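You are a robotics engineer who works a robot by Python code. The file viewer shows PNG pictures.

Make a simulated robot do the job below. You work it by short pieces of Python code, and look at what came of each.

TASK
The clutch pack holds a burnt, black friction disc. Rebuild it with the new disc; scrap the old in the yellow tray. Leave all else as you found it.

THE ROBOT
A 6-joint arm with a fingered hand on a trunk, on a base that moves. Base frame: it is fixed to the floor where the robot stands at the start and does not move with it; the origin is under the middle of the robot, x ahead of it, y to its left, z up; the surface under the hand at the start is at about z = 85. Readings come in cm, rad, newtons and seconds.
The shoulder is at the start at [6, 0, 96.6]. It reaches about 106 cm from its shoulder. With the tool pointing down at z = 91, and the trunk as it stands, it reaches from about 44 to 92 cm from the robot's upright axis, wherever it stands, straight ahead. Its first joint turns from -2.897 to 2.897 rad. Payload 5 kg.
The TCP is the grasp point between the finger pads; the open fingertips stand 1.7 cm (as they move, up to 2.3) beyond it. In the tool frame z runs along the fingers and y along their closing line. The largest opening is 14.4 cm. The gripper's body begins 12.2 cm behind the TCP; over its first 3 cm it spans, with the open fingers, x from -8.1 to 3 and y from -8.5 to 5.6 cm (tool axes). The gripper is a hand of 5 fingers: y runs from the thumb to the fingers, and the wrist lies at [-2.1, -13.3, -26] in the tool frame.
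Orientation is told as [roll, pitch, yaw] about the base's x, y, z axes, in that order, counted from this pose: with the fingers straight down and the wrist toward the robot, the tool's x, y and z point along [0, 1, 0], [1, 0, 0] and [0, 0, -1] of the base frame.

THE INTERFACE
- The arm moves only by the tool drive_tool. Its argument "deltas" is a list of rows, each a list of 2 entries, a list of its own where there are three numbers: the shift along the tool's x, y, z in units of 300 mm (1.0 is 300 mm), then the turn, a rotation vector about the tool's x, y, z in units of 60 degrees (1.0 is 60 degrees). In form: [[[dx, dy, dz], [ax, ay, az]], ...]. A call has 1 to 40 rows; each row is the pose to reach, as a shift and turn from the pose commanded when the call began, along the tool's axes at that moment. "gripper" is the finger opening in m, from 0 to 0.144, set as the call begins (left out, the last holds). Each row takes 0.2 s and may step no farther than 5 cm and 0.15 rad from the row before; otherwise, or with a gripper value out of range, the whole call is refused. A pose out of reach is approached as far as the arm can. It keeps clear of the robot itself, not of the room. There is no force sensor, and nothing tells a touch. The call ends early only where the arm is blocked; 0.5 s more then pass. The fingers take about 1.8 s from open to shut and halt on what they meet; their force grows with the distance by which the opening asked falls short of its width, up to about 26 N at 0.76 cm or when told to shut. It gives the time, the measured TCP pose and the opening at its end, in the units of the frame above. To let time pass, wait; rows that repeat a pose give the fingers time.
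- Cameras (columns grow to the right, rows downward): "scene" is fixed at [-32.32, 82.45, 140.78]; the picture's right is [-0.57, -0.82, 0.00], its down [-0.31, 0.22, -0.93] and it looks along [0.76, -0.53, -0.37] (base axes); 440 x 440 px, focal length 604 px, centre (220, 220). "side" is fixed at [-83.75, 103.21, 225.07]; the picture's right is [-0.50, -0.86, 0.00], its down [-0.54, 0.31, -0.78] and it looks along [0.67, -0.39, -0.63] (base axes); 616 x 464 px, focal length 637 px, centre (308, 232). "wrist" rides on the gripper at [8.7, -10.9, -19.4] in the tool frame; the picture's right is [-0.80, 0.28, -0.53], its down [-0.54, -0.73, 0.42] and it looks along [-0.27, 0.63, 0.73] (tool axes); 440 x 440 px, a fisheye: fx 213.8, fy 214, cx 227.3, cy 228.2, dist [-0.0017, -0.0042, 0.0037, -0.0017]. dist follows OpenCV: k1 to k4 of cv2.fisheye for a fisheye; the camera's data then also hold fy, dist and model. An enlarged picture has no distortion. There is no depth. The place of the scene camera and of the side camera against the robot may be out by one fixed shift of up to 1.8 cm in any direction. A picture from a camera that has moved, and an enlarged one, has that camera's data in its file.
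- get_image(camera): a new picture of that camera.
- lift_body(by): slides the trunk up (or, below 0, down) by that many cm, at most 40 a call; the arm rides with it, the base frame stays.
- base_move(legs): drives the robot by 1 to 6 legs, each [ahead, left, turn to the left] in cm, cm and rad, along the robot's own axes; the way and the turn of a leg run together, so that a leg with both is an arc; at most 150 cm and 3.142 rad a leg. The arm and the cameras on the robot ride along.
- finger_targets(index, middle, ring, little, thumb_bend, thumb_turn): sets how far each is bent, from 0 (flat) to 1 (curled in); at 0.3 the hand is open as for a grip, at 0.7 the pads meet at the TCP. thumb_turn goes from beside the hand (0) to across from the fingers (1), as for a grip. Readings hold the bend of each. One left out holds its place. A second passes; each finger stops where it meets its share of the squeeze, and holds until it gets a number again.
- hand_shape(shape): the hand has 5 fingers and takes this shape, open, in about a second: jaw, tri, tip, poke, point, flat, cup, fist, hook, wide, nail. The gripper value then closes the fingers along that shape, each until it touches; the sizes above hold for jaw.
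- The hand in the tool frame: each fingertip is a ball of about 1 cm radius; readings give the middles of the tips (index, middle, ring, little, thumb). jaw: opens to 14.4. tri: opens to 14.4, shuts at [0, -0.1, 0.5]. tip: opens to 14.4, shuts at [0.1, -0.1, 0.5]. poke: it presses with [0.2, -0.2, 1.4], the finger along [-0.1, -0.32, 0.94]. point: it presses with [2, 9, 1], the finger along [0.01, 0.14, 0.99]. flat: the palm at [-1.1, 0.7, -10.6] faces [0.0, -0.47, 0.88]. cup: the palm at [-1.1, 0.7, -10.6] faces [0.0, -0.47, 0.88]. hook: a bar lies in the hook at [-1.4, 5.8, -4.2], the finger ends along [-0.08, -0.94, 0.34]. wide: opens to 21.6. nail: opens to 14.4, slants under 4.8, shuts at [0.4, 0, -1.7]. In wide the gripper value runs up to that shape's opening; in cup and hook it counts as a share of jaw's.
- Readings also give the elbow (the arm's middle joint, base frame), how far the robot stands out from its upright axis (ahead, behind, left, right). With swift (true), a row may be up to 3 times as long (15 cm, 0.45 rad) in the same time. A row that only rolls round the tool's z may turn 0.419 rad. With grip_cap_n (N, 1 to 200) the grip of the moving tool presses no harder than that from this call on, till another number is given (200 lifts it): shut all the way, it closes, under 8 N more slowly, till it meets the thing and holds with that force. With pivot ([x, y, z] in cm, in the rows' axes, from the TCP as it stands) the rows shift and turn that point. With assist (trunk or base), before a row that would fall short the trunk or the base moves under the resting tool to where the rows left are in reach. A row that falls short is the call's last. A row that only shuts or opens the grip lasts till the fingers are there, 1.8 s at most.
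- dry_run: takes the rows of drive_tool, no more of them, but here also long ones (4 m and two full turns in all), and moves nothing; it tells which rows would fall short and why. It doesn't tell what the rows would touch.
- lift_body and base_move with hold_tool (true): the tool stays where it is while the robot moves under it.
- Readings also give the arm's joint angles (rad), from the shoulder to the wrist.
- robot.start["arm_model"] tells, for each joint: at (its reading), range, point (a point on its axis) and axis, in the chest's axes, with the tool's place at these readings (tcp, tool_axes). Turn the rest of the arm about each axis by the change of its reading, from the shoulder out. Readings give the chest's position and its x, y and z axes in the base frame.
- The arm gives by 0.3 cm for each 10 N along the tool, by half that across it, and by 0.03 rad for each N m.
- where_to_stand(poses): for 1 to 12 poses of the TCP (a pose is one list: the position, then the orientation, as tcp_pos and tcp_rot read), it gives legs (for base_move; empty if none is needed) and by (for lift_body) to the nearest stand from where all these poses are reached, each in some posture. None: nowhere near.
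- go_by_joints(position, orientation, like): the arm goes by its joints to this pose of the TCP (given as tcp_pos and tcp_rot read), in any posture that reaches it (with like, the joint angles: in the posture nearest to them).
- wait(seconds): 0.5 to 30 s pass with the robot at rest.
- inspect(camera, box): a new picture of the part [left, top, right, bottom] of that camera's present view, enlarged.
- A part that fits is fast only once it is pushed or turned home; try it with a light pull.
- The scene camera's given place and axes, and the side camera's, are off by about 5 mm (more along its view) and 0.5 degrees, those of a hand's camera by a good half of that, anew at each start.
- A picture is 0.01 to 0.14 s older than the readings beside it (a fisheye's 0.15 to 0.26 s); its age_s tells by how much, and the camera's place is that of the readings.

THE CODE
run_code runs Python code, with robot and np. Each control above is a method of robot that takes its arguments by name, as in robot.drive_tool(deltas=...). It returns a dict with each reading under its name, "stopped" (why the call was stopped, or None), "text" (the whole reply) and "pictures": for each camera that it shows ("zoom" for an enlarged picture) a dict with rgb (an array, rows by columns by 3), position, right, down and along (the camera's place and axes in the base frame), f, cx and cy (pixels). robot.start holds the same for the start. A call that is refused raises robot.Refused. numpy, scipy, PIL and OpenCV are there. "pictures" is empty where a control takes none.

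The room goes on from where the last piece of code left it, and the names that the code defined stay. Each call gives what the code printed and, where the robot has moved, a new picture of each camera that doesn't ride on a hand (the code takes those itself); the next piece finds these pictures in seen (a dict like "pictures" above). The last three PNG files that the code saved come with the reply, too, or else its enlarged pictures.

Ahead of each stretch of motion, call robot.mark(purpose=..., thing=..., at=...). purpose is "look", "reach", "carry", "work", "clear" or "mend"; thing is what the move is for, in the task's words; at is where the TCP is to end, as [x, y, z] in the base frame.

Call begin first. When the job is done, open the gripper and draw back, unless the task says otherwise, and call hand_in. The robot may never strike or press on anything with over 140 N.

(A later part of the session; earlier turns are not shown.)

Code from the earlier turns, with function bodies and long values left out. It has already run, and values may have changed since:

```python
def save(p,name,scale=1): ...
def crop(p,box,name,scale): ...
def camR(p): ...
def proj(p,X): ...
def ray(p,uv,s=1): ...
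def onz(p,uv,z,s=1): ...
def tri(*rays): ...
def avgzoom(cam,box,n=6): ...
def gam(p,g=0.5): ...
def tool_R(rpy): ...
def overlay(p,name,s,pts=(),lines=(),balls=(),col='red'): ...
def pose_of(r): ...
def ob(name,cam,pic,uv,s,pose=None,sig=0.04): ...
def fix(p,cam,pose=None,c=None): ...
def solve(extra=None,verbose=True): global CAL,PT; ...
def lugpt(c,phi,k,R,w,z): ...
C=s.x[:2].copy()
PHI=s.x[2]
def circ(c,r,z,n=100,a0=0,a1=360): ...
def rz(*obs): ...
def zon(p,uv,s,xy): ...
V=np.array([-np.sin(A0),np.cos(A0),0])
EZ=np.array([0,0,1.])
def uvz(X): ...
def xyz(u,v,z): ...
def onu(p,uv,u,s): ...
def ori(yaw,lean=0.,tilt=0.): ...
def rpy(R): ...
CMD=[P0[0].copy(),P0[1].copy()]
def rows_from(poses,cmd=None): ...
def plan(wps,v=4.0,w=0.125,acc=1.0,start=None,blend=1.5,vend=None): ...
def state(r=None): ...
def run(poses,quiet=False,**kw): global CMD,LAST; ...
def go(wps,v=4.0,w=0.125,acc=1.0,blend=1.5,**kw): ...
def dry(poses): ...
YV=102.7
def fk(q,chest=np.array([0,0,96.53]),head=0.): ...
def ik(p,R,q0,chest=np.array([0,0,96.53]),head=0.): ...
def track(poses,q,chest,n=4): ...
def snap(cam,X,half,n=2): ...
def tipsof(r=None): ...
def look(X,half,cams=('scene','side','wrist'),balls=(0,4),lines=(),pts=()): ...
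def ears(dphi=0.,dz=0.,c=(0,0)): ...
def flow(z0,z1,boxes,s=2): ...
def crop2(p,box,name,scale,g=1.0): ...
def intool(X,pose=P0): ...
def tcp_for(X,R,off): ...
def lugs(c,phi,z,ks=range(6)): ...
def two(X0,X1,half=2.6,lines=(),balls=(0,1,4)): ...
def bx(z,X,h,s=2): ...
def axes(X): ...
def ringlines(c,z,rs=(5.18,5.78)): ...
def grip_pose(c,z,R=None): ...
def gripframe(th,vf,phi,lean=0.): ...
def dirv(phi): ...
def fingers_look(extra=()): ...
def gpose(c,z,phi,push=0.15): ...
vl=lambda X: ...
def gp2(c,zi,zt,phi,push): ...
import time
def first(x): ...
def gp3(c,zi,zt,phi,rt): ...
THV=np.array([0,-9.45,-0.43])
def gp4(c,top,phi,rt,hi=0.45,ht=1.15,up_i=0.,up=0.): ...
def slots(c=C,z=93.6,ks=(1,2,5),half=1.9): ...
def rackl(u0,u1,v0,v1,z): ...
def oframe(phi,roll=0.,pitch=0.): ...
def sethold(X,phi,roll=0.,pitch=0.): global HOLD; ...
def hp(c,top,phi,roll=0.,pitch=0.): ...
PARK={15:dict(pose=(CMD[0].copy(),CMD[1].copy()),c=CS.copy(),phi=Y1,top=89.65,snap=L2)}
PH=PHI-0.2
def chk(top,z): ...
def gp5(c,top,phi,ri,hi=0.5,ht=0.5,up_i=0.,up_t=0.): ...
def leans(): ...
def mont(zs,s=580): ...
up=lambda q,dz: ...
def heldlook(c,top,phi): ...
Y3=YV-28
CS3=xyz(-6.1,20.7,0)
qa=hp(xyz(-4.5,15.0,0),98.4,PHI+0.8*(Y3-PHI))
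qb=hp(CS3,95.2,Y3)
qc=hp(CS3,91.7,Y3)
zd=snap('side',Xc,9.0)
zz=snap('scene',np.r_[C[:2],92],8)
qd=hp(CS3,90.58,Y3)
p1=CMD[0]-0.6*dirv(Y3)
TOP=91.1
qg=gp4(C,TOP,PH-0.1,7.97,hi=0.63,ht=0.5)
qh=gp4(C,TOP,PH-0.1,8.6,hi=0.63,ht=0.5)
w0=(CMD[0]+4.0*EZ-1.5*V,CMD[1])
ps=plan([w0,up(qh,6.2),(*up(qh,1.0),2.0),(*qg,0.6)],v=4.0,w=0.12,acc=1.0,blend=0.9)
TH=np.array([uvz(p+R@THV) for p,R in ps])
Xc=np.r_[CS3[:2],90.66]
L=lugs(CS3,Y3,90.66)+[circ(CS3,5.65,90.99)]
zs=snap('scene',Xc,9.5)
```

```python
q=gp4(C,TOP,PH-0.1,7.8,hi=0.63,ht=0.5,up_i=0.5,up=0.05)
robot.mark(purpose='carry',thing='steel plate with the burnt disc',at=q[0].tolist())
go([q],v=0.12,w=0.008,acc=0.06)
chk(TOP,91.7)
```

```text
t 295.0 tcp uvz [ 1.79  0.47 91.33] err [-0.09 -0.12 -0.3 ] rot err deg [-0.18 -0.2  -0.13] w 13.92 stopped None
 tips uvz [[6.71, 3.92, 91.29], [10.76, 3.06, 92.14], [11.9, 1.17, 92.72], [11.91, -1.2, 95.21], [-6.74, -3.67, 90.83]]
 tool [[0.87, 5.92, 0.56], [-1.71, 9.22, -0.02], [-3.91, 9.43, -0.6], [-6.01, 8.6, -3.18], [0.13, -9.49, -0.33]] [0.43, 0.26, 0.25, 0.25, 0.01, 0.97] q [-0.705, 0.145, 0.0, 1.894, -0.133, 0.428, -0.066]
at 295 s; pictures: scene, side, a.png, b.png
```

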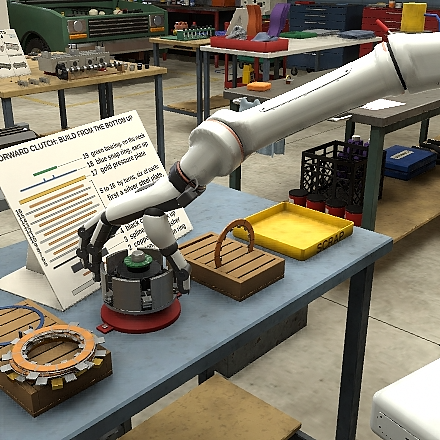

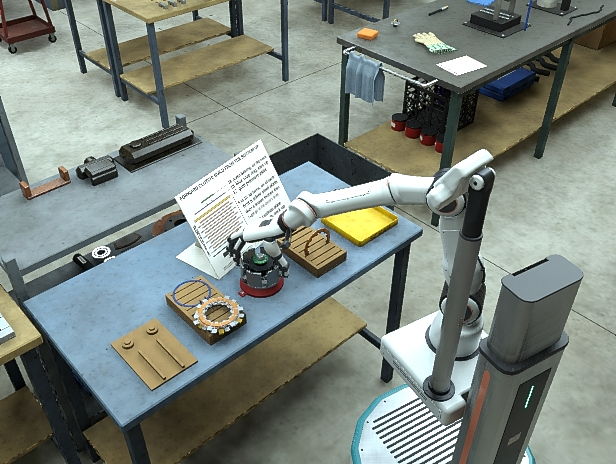

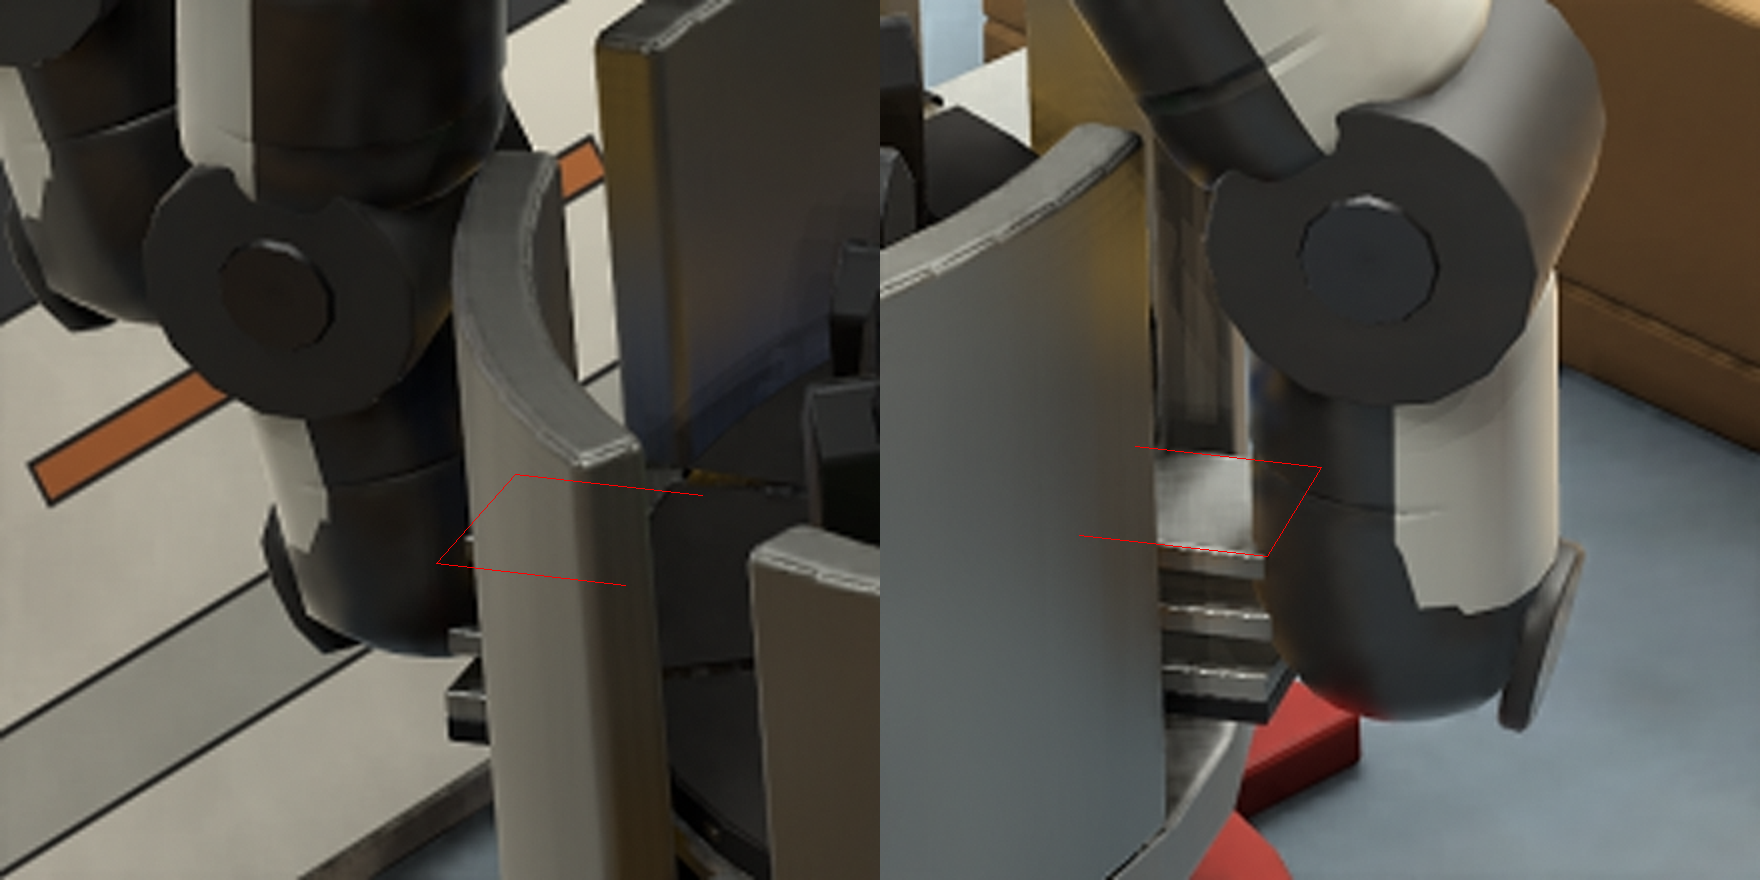

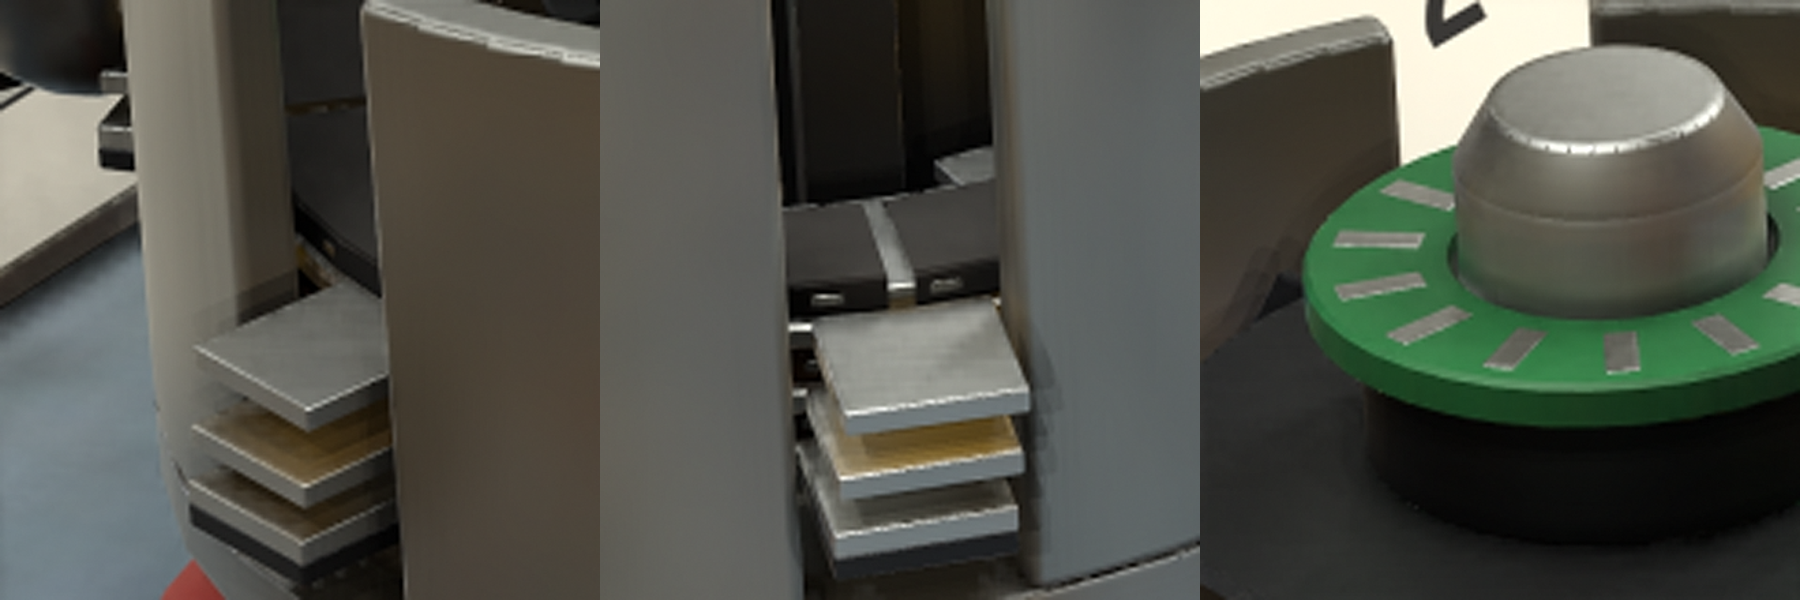

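```python
q=gp4(C,TOP,PH-0.1,7.85,hi=0.63,ht=0.5,up_i=0.17,up=0.05)
robot.mark(purpose='mend',thing='steel plate with the burnt disc',at=q[0].tolist())
go([q],v=0.2,w=0.015,acc=0.15)
LAST=robot.finger_targets(index=0.487); state()
snap('scene',np.r_[C,93],3,n=1); time.sleep(1)
chk(TOP,91.7)
```

```text
t 295.8 tcp uvz [ 1.72  0.39 91.07] err [-0.06 -0.06 -0.24] rot err deg [-0.28  0.34 -0.05] w 13.99 stopped None
 tips uvz [[6.64, 3.83, 90.95], [10.71, 2.97, 91.76], [11.84, 1.08, 92.35], [11.87, -1.26, 94.86], [-6.82, -3.75, 90.71]]
 tool [[0.87, 5.92, 0.56], [-1.71, 9.22, -0.02], [-3.91, 9.43, -0.6], [-6.01, 8.6, -3.18], [0.13, -9.49, -0.33]] [0.42, 0.26, 0.25, 0.25, 0.01, 0.97] q [-0.707, 0.154, 0.0, 1.88, -0.148, 0.45, -0.063]
t 296.7 tcp uvz [ 1.77  0.43 91.1 ] err [-0.11 -0.1  -0.27] rot err deg [-0.28  0.34 -0.05] w 13.83 stopped None
 tips uvz [[6.59, 3.82, 90.91], [10.76, 3.01, 91.79], [11.89, 1.12, 92.38], [11.92, -1.22, 94.89], [-6.76, -3.87, 90.83]]
 tool [[0.88, 5.8, 0.62], [-1.71, 9.22, -0.02], [-3.91, 9.43, -0.6], [-6.01, 8.6, -3.18], [-0.02, -9.54, -0.43]] [0.43, 0.26, 0.25, 0.25, 0.01, 0.97] q [-0.707, 0.154, 0.0, 1.878, -0.15, 0.45, -0.063]
at 297 s; pictures: scene, side, a.png, b.png
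```

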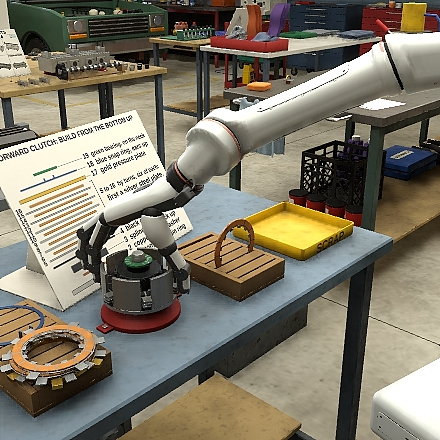

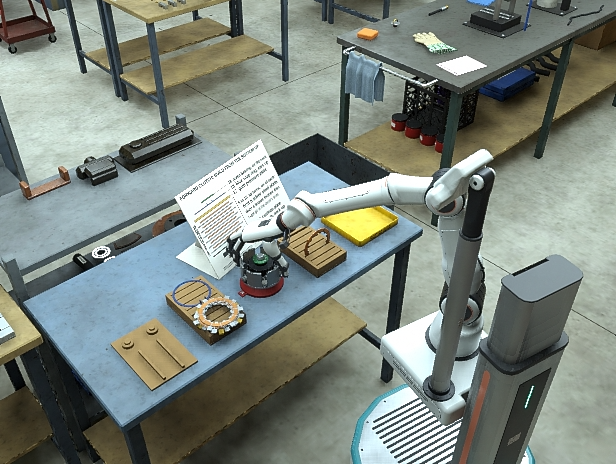

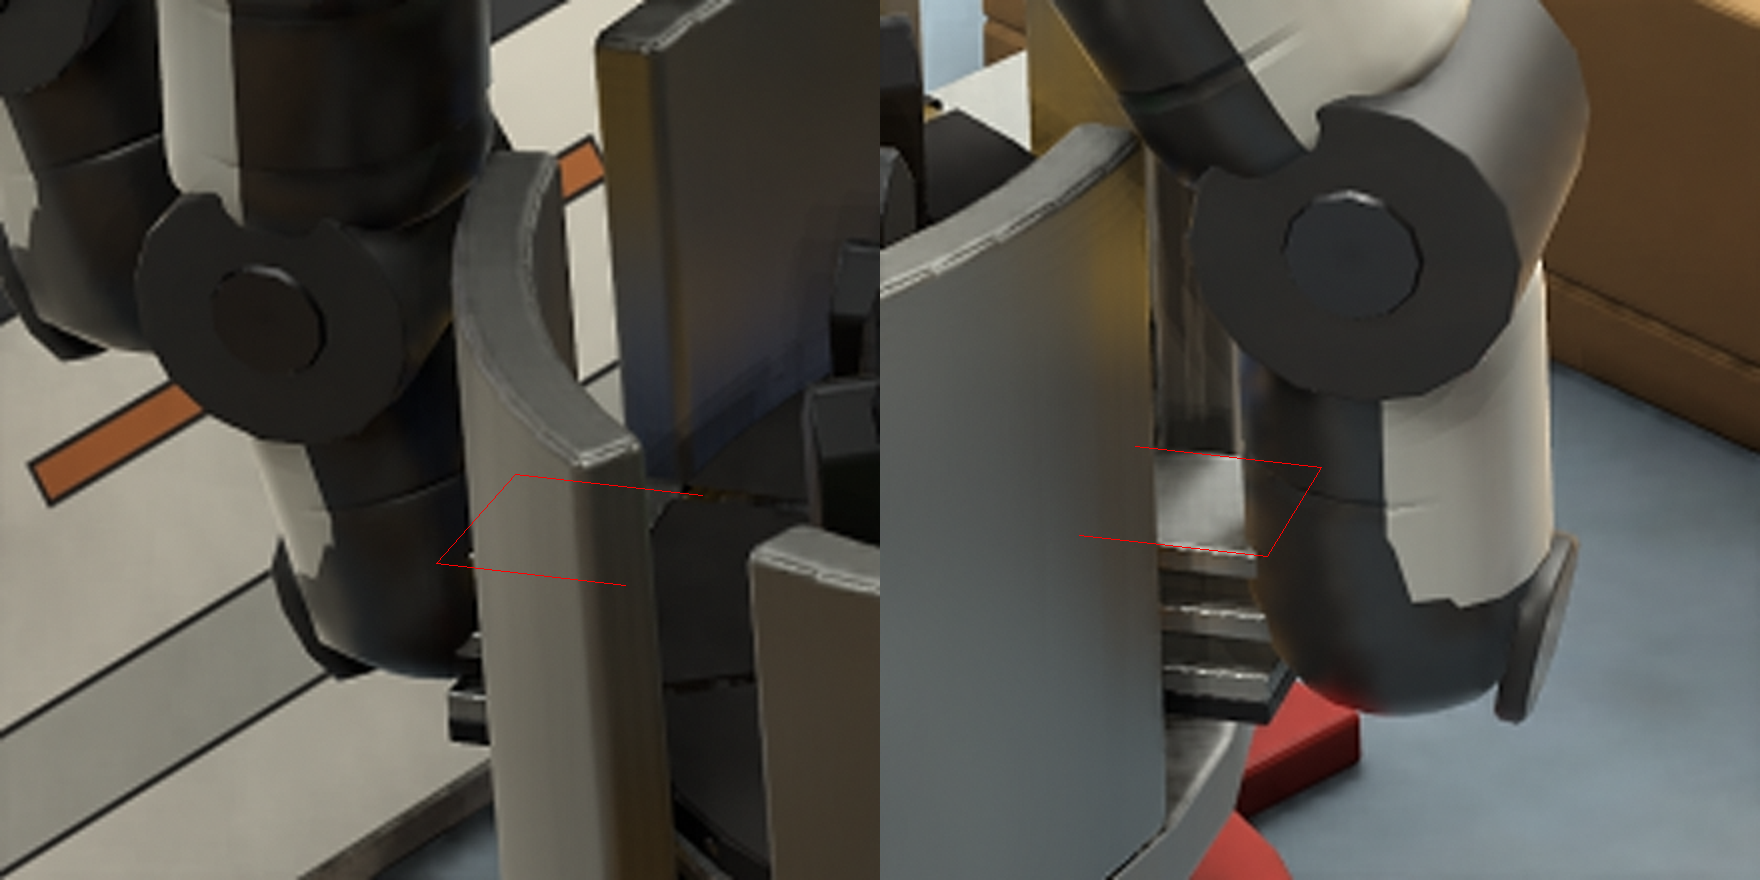

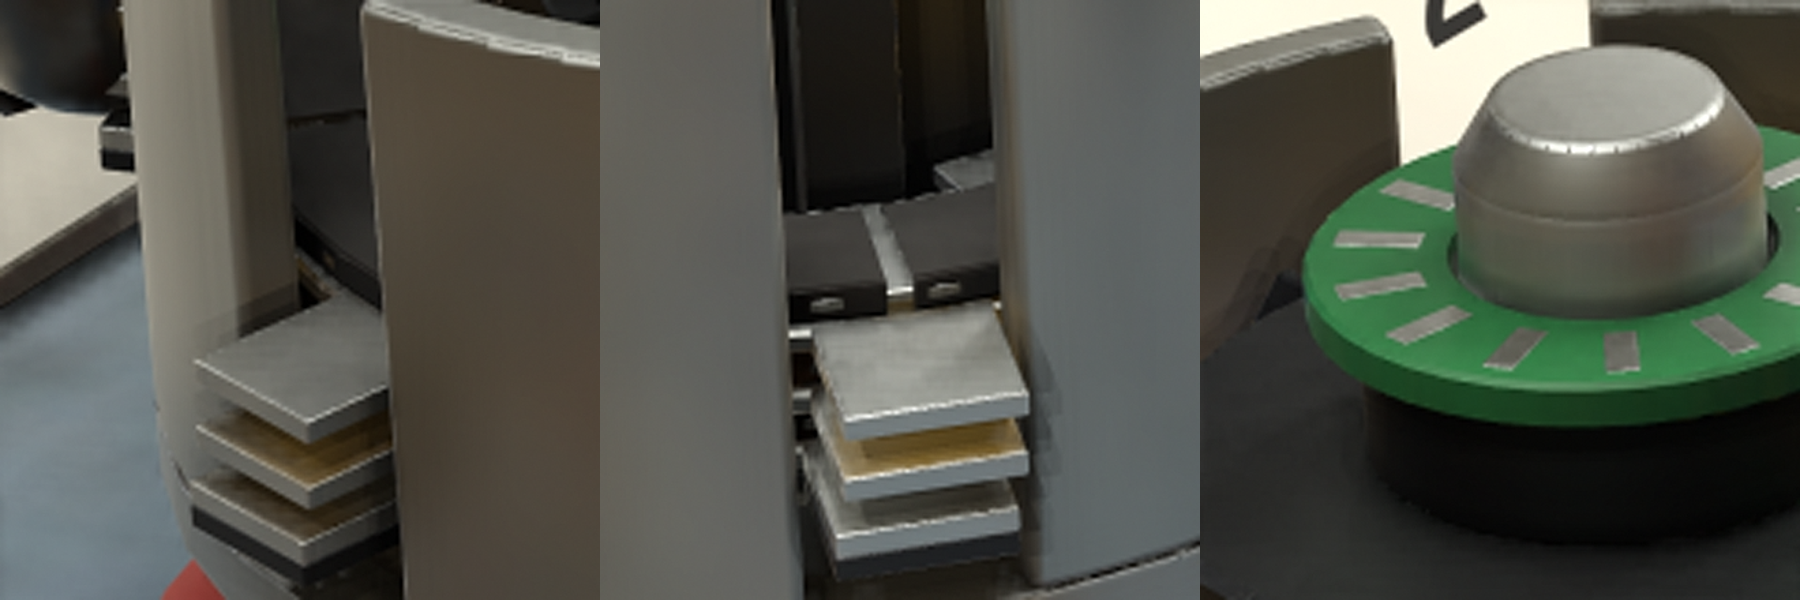

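```python
q0=gp4(C,TOP,PH-0.1,7.62,hi=0.63,ht=0.5,up_i=0.22,up=0.05)
q=gp4(C,TOP,PH-0.1,7.52,hi=0.63,ht=0.62,up_i=0.85,up=0.0)
robot.mark(purpose='carry',thing='steel plate with the burnt disc',at=q[0].tolist())
go([q0,q],v=0.12,w=0.008,acc=0.06,blend=0.03)
chk(TOP,91.7)
```

```text
t 299.1 tcp uvz [ 2.    0.45 91.29] err [-0.05  0.05 -0.12] rot err deg [-0.   -0.33  0.15] w 13.75 stopped None
 tips uvz [[6.68, 3.74, 91.25], [10.96, 2.98, 92.37], [12.07, 1.07, 92.95], [12.0, -1.32, 95.41], [-6.6, -3.8, 90.64]]
 tool [[0.87, 5.61, 0.7], [-1.71, 9.22, -0.02], [-3.91, 9.43, -0.6], [-6.01, 8.6, -3.18], [0.02, -9.6, -0.46]] [0.44, 0.26, 0.25, 0.25, 0.0, 0.97] q [-0.705, 0.134, 0.0, 1.915, -0.134, 0.38, -0.037]
at 299 s; pictures: scene, side, a.png, b.png
```

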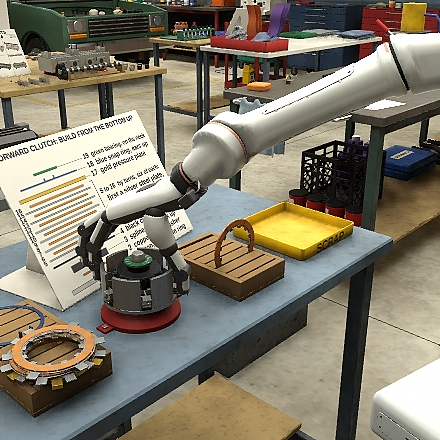

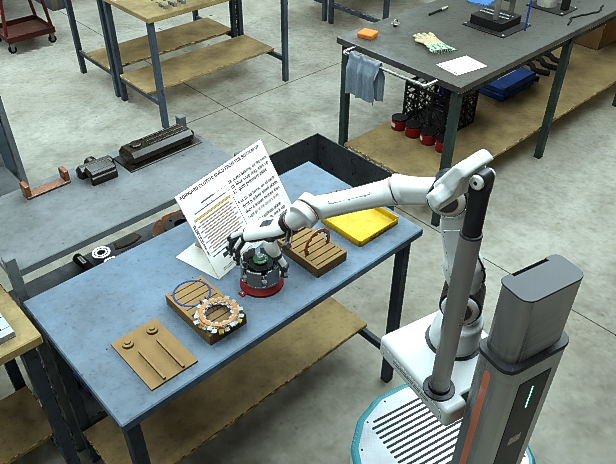

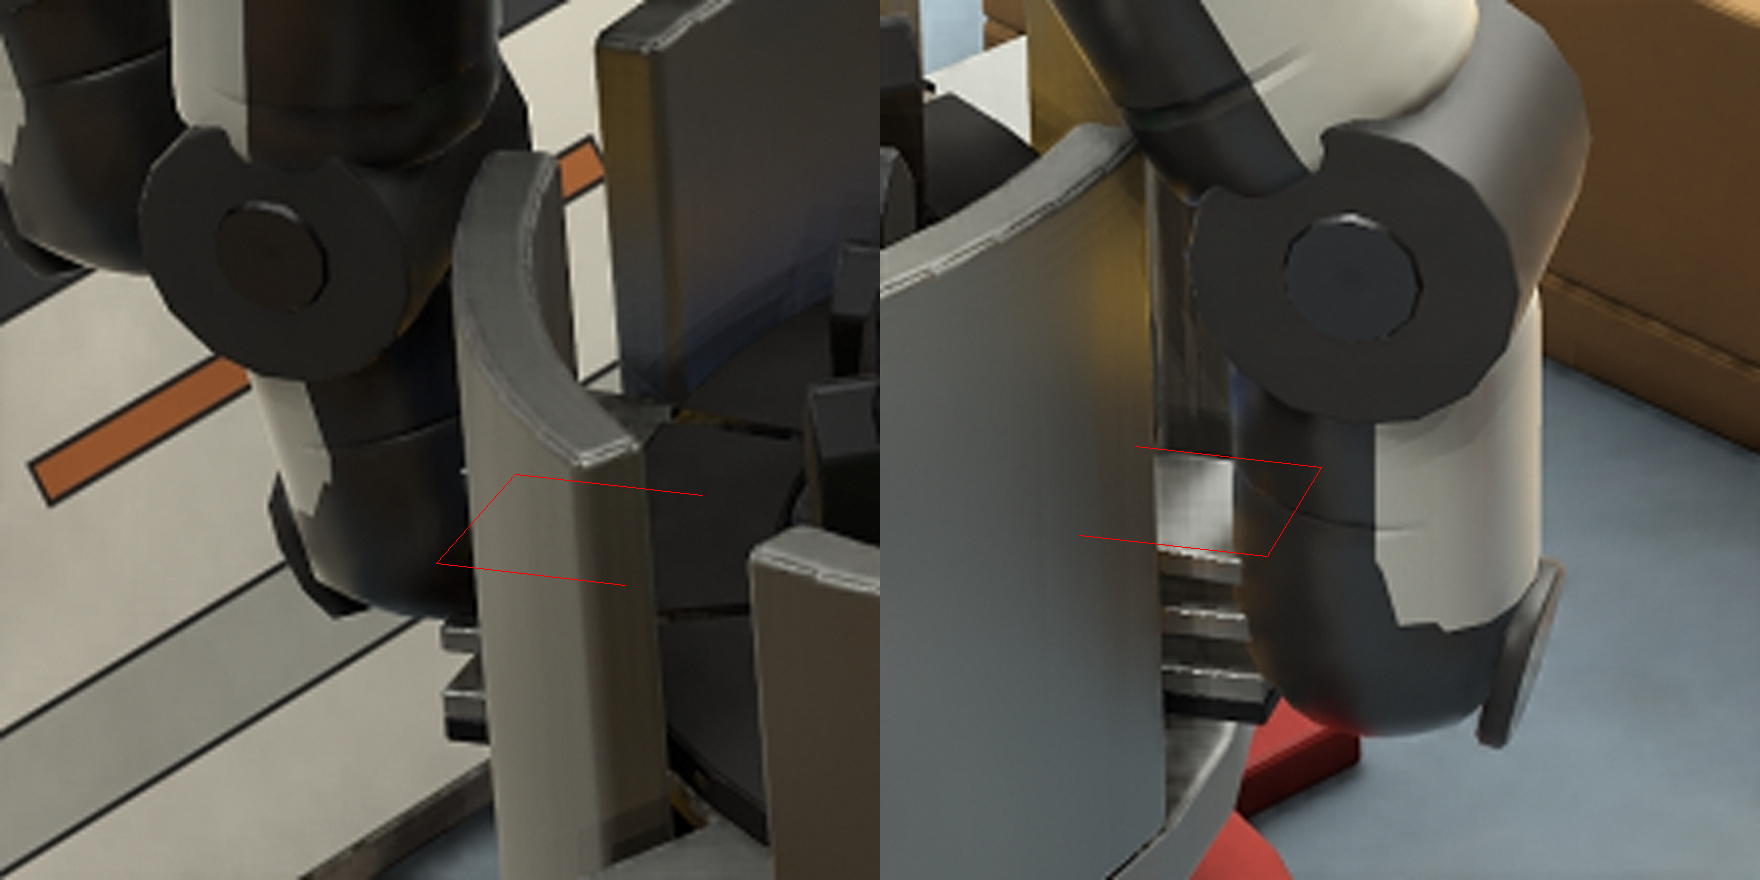

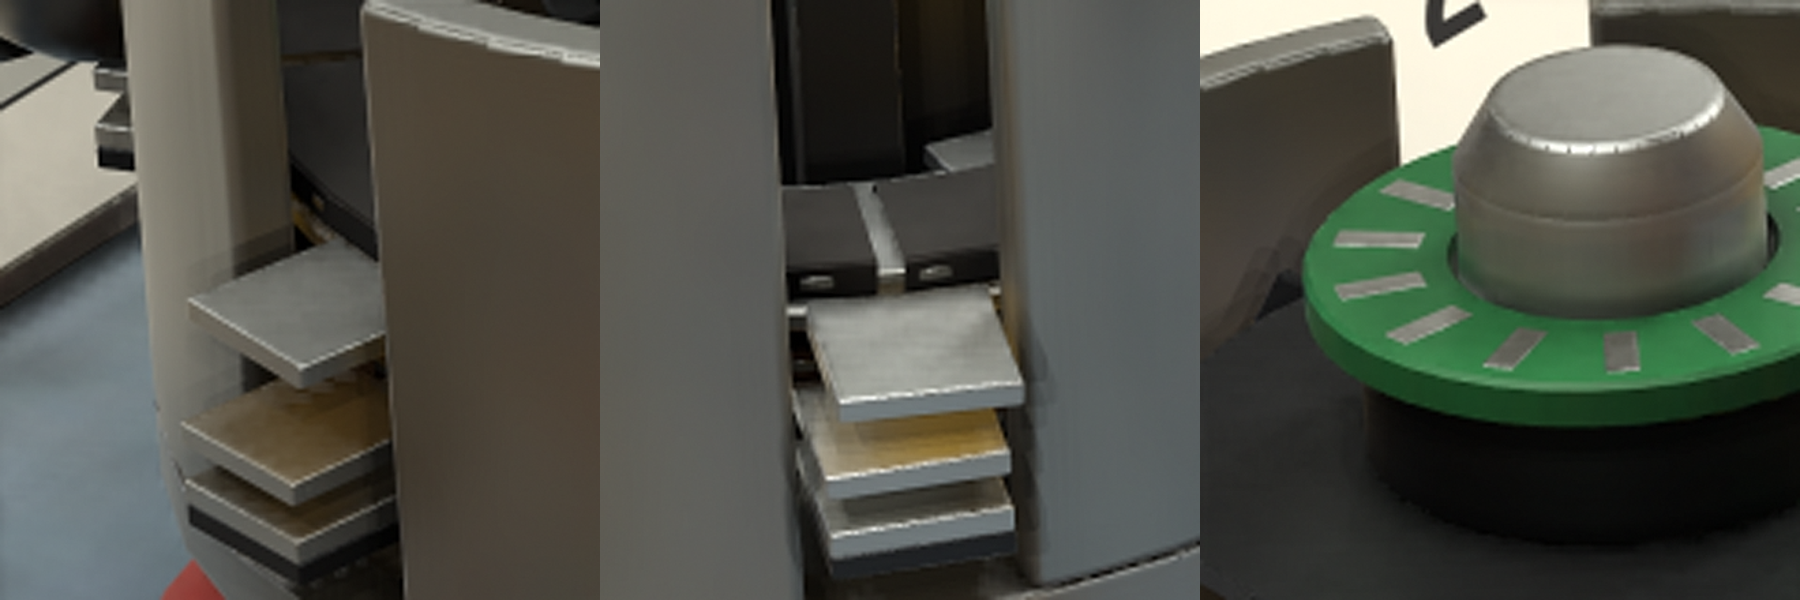

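```python
q=gp4(C,TOP,PH-0.1,7.52,hi=0.63,ht=1.12,up_i=1.65,up=0.0)
go([q],v=0.2,w=0.015,acc=0.1)
chk(TOP,92.0)
```

```text
t 301.1 tcp uvz [ 1.84  0.48 91.7 ] err [ 0.1   0.01 -0.21] rot err deg [ 0.06 -0.54 -0.03] w 13.75 stopped None
 tips uvz [[6.49, 3.78, 92.14], [10.69, 2.98, 93.54], [11.76, 1.04, 94.12], [11.53, -1.45, 96.46], [-6.71, -3.8, 90.23]]
 tool [[0.87, 5.61, 0.7], [-1.71, 9.22, -0.02], [-3.91, 9.43, -0.6], [-6.01, 8.6, -3.18], [-0.01, -9.66, -0.47]] [0.44, 0.26, 0.25, 0.25, 0.0, 0.97] q [-0.703, 0.098, 0.0, 1.991, -0.087, 0.237, -0.01]
at 301 s; pictures: scene, side, a.png, b.png
```

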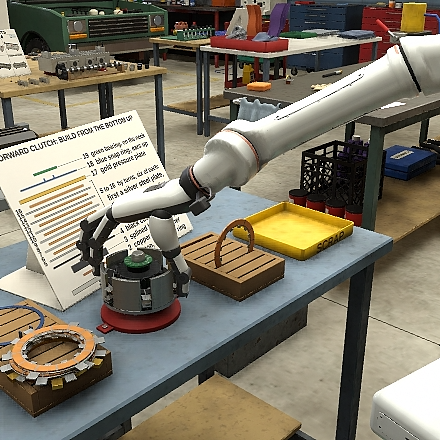

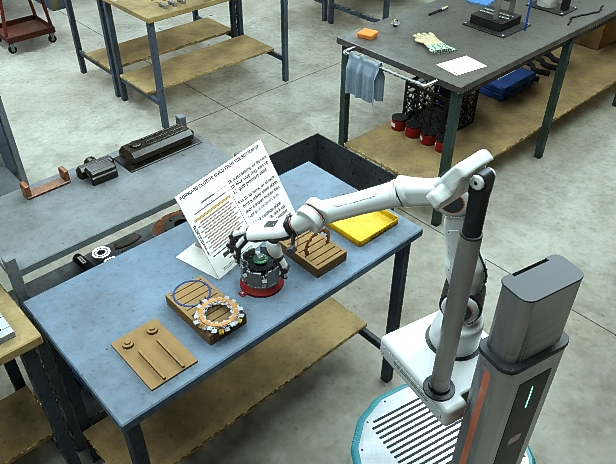

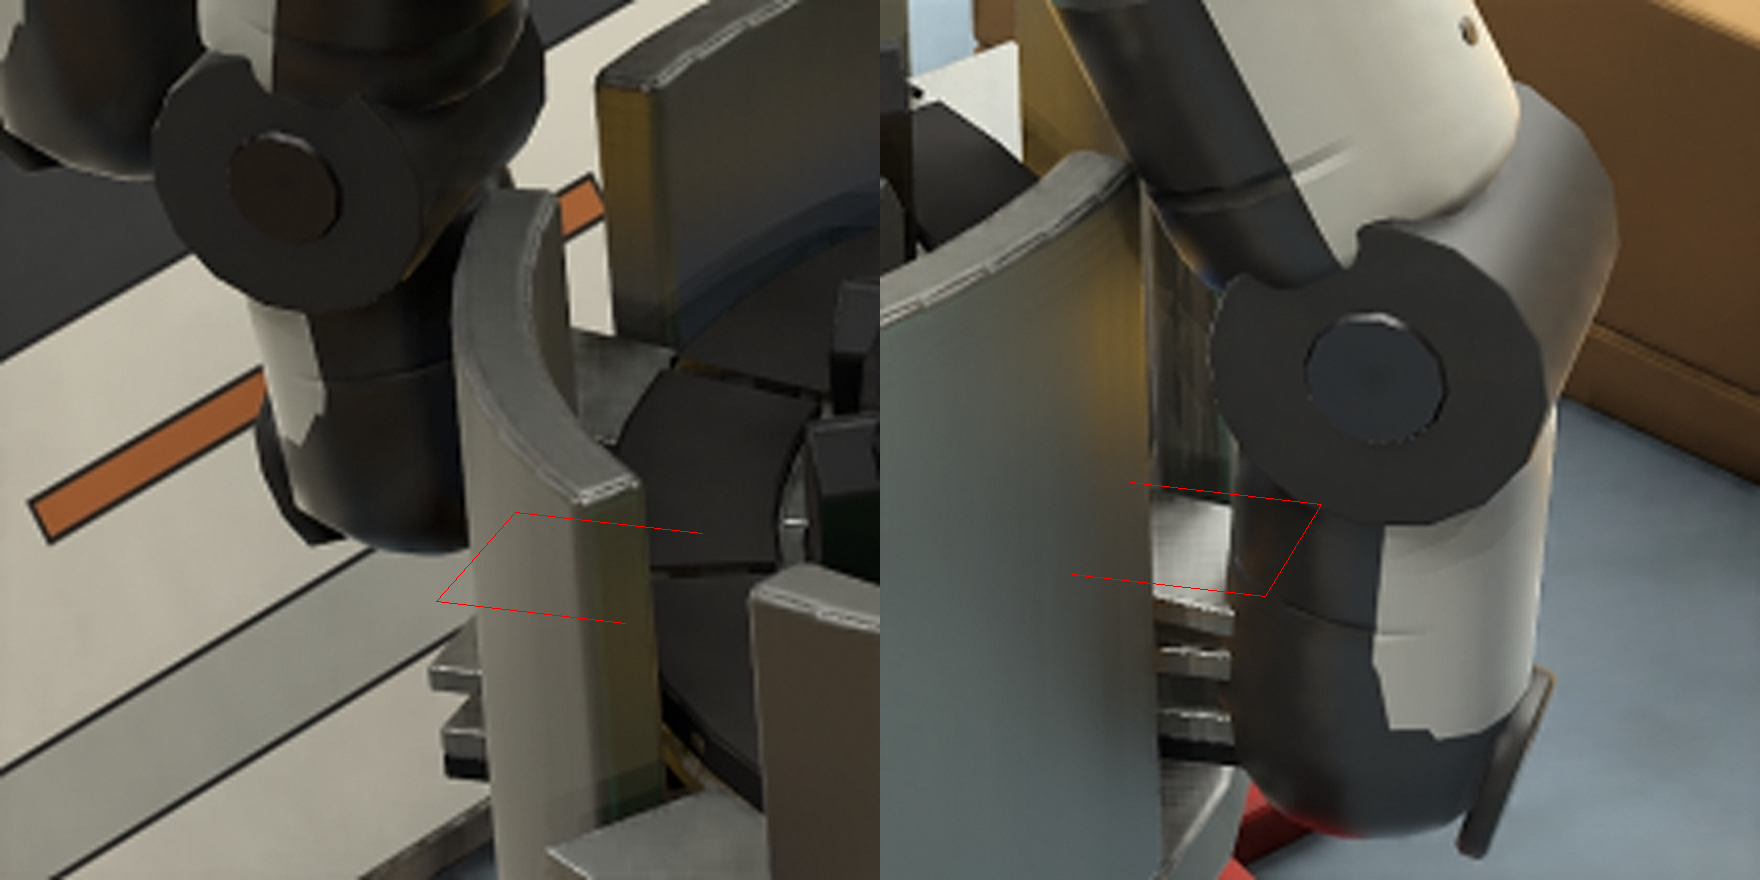

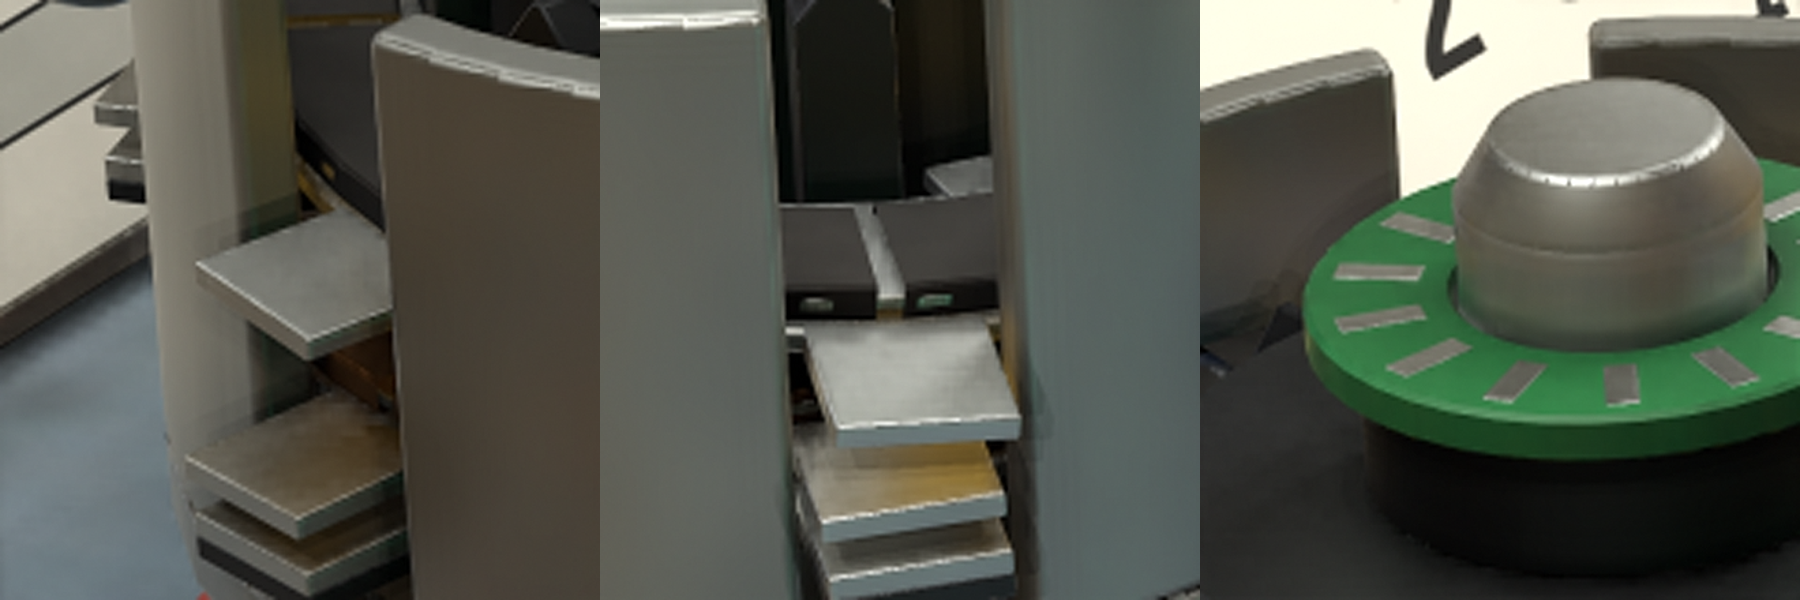

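```python
q=gp4(C,TOP,PH-0.1,7.50,hi=0.63,ht=1.12,up_i=0.8,up=1.05)
go([q],v=0.22,w=0.018,acc=0.1)
chk(TOP,92.0)
```

```text
t 302.4 tcp uvz [ 2.12  0.63 92.04] err [-0.16 -0.13 -0.04] rot err deg [-0.09 -0.05  0.14] w 13.65 stopped None
 tips uvz [[6.73, 3.84, 92.32], [11.05, 3.15, 93.43], [12.14, 1.23, 94.02], [12.0, -1.2, 96.43], [-6.49, -3.55, 91.09]]
 tool [[0.82, 5.53, 0.56], [-1.71, 9.22, -0.02], [-3.91, 9.43, -0.6], [-6.01, 8.6, -3.18], [0.08, -9.61, -0.49]] [0.45, 0.26, 0.25, 0.25, 0.0, 0.97] q [-0.705, 0.113, 0.0, 1.934, -0.122, 0.342, -0.031]
at 302 s; pictures: scene, side, a.png, b.png
```

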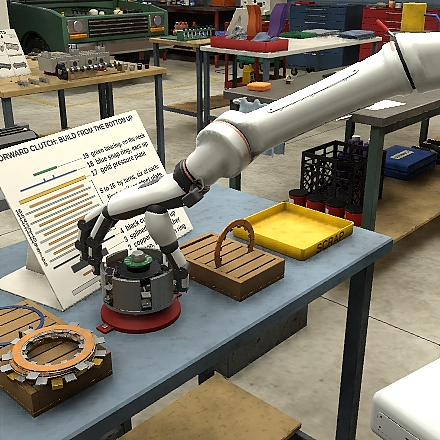

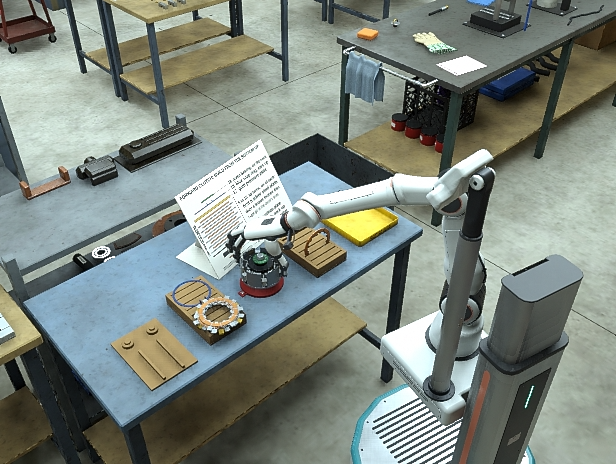

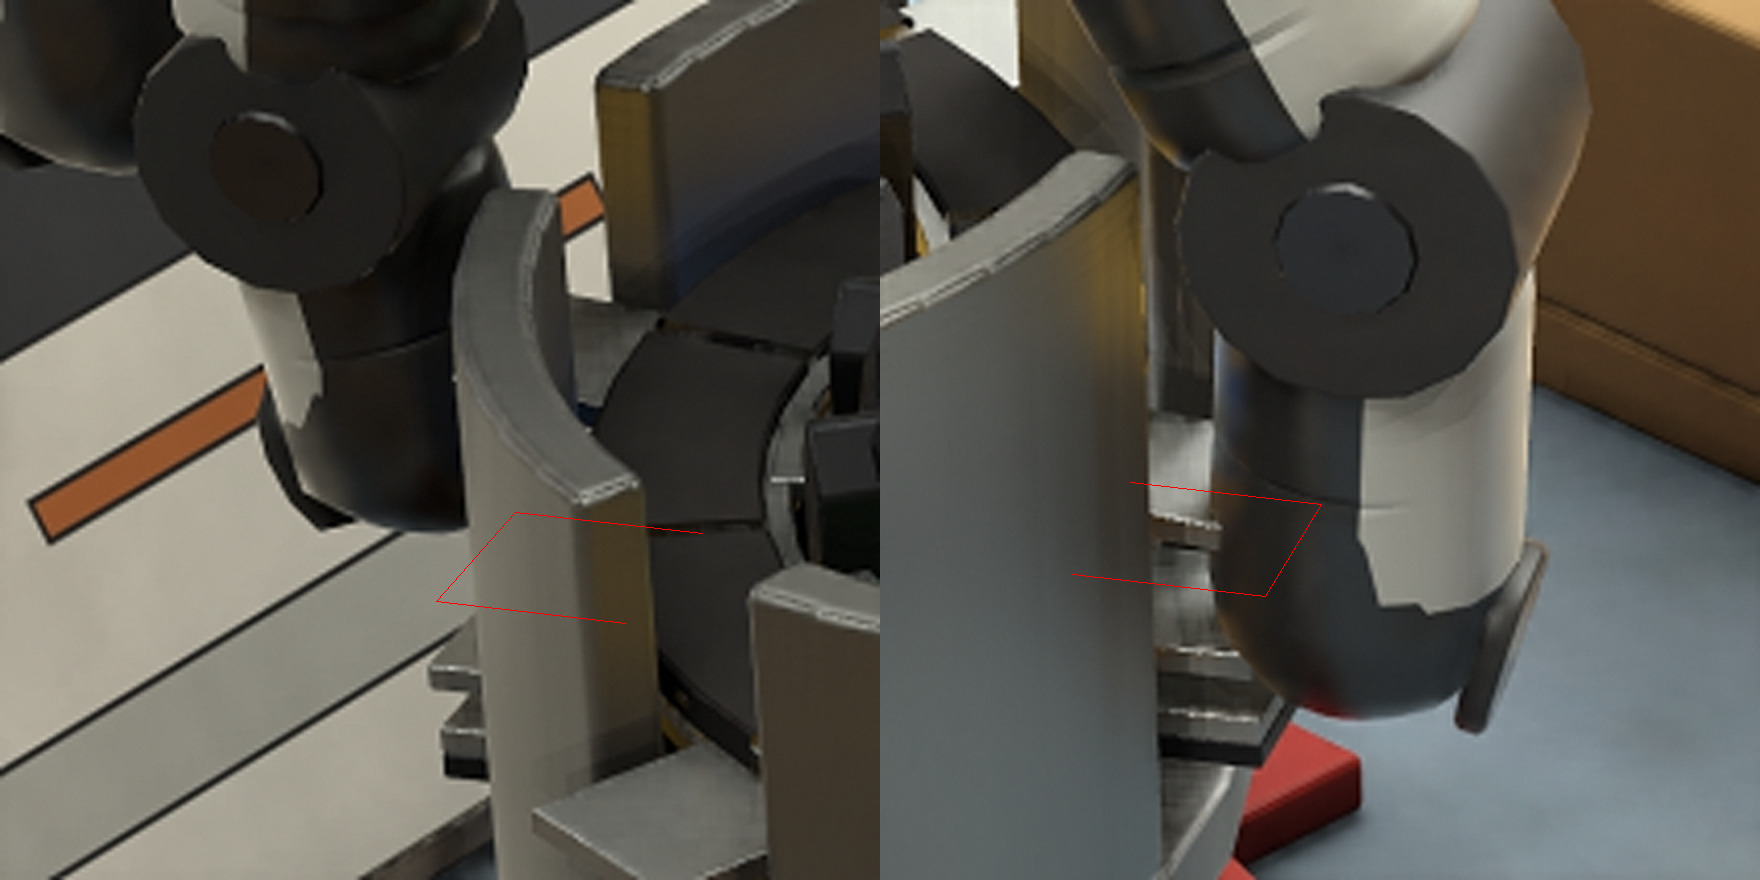

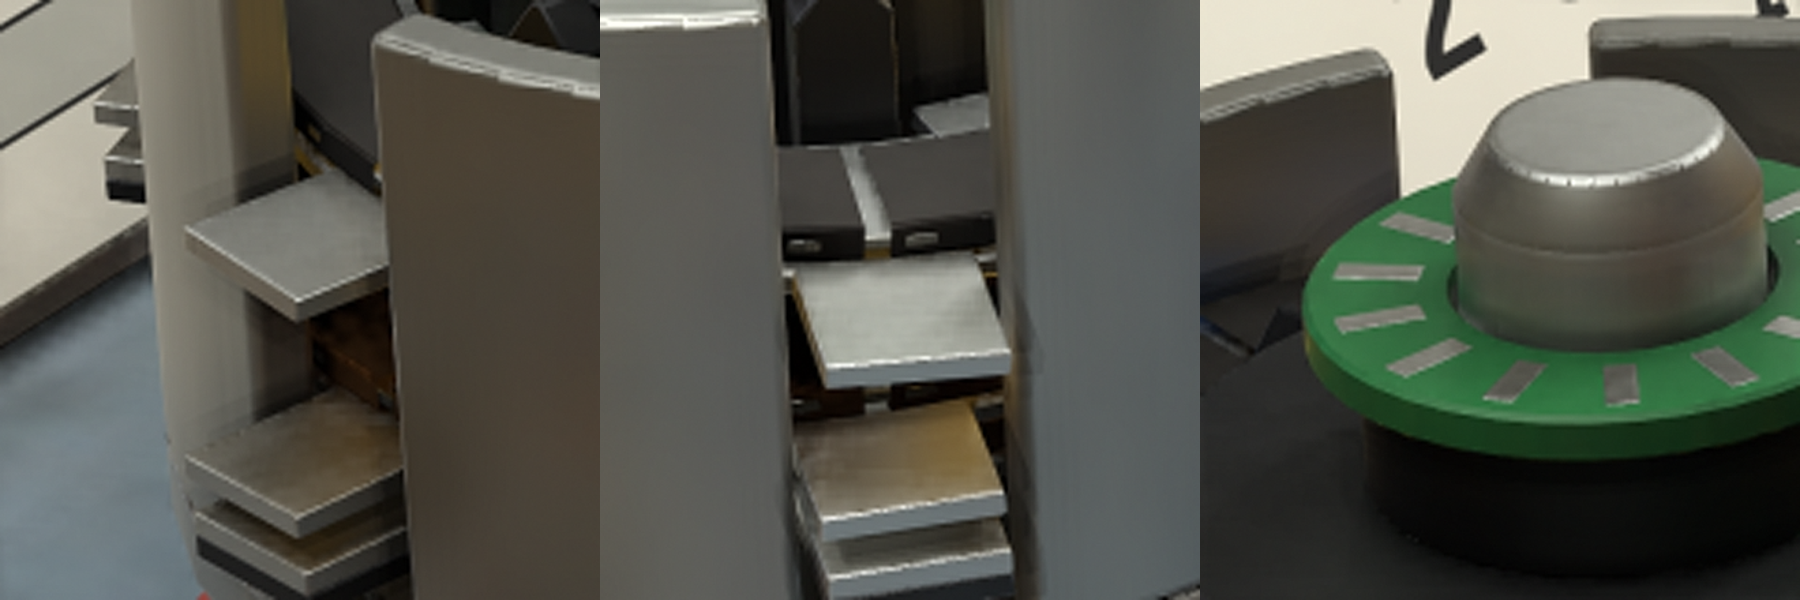

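```python
sethold(np.r_[C[:2],92.2]+0.06*dirv(PHI),PHI,0,4.8)
q1=hp(C,93.0,PHI,0,3.0); q2=hp(C,95.3,PHI,0,0.5); q3=hp(C,98.6,PHI,0,0.5)
robot.mark(purpose='carry',thing='steel plate with the burnt disc',at=q3[0].tolist())
go([(*q1,0.35),(*q2,0.6)],v=0.6,w=0.03,acc=0.25,blend=0.15)
heldlook(C,95.4,PHI)
```

```text
t 304.2 tcp uvz [ 1.98  0.49 95.07] err [-0.08 -0.03 -0.11] rot err deg [-0.31  0.02  0.05] w 13.63 stopped None
 tips uvz [[6.58, 3.72, 94.9], [10.97, 3.06, 95.8], [12.1, 1.16, 96.38], [12.12, -1.19, 98.88], [-6.57, -3.81, 94.84]]
 tool [[0.84, 5.53, 0.61], [-1.71, 9.22, -0.02], [-3.91, 9.43, -0.6], [-6.01, 8.6, -3.18], [-0.04, -9.56, -0.52]] [0.45, 0.26, 0.25, 0.25, 0.0, 0.97] q [-0.705, 0.12, 0.0, 1.822, -0.164, 0.552, -0.101]
at 304 s; pictures: scene, side, a.png, b.png, c.png
```

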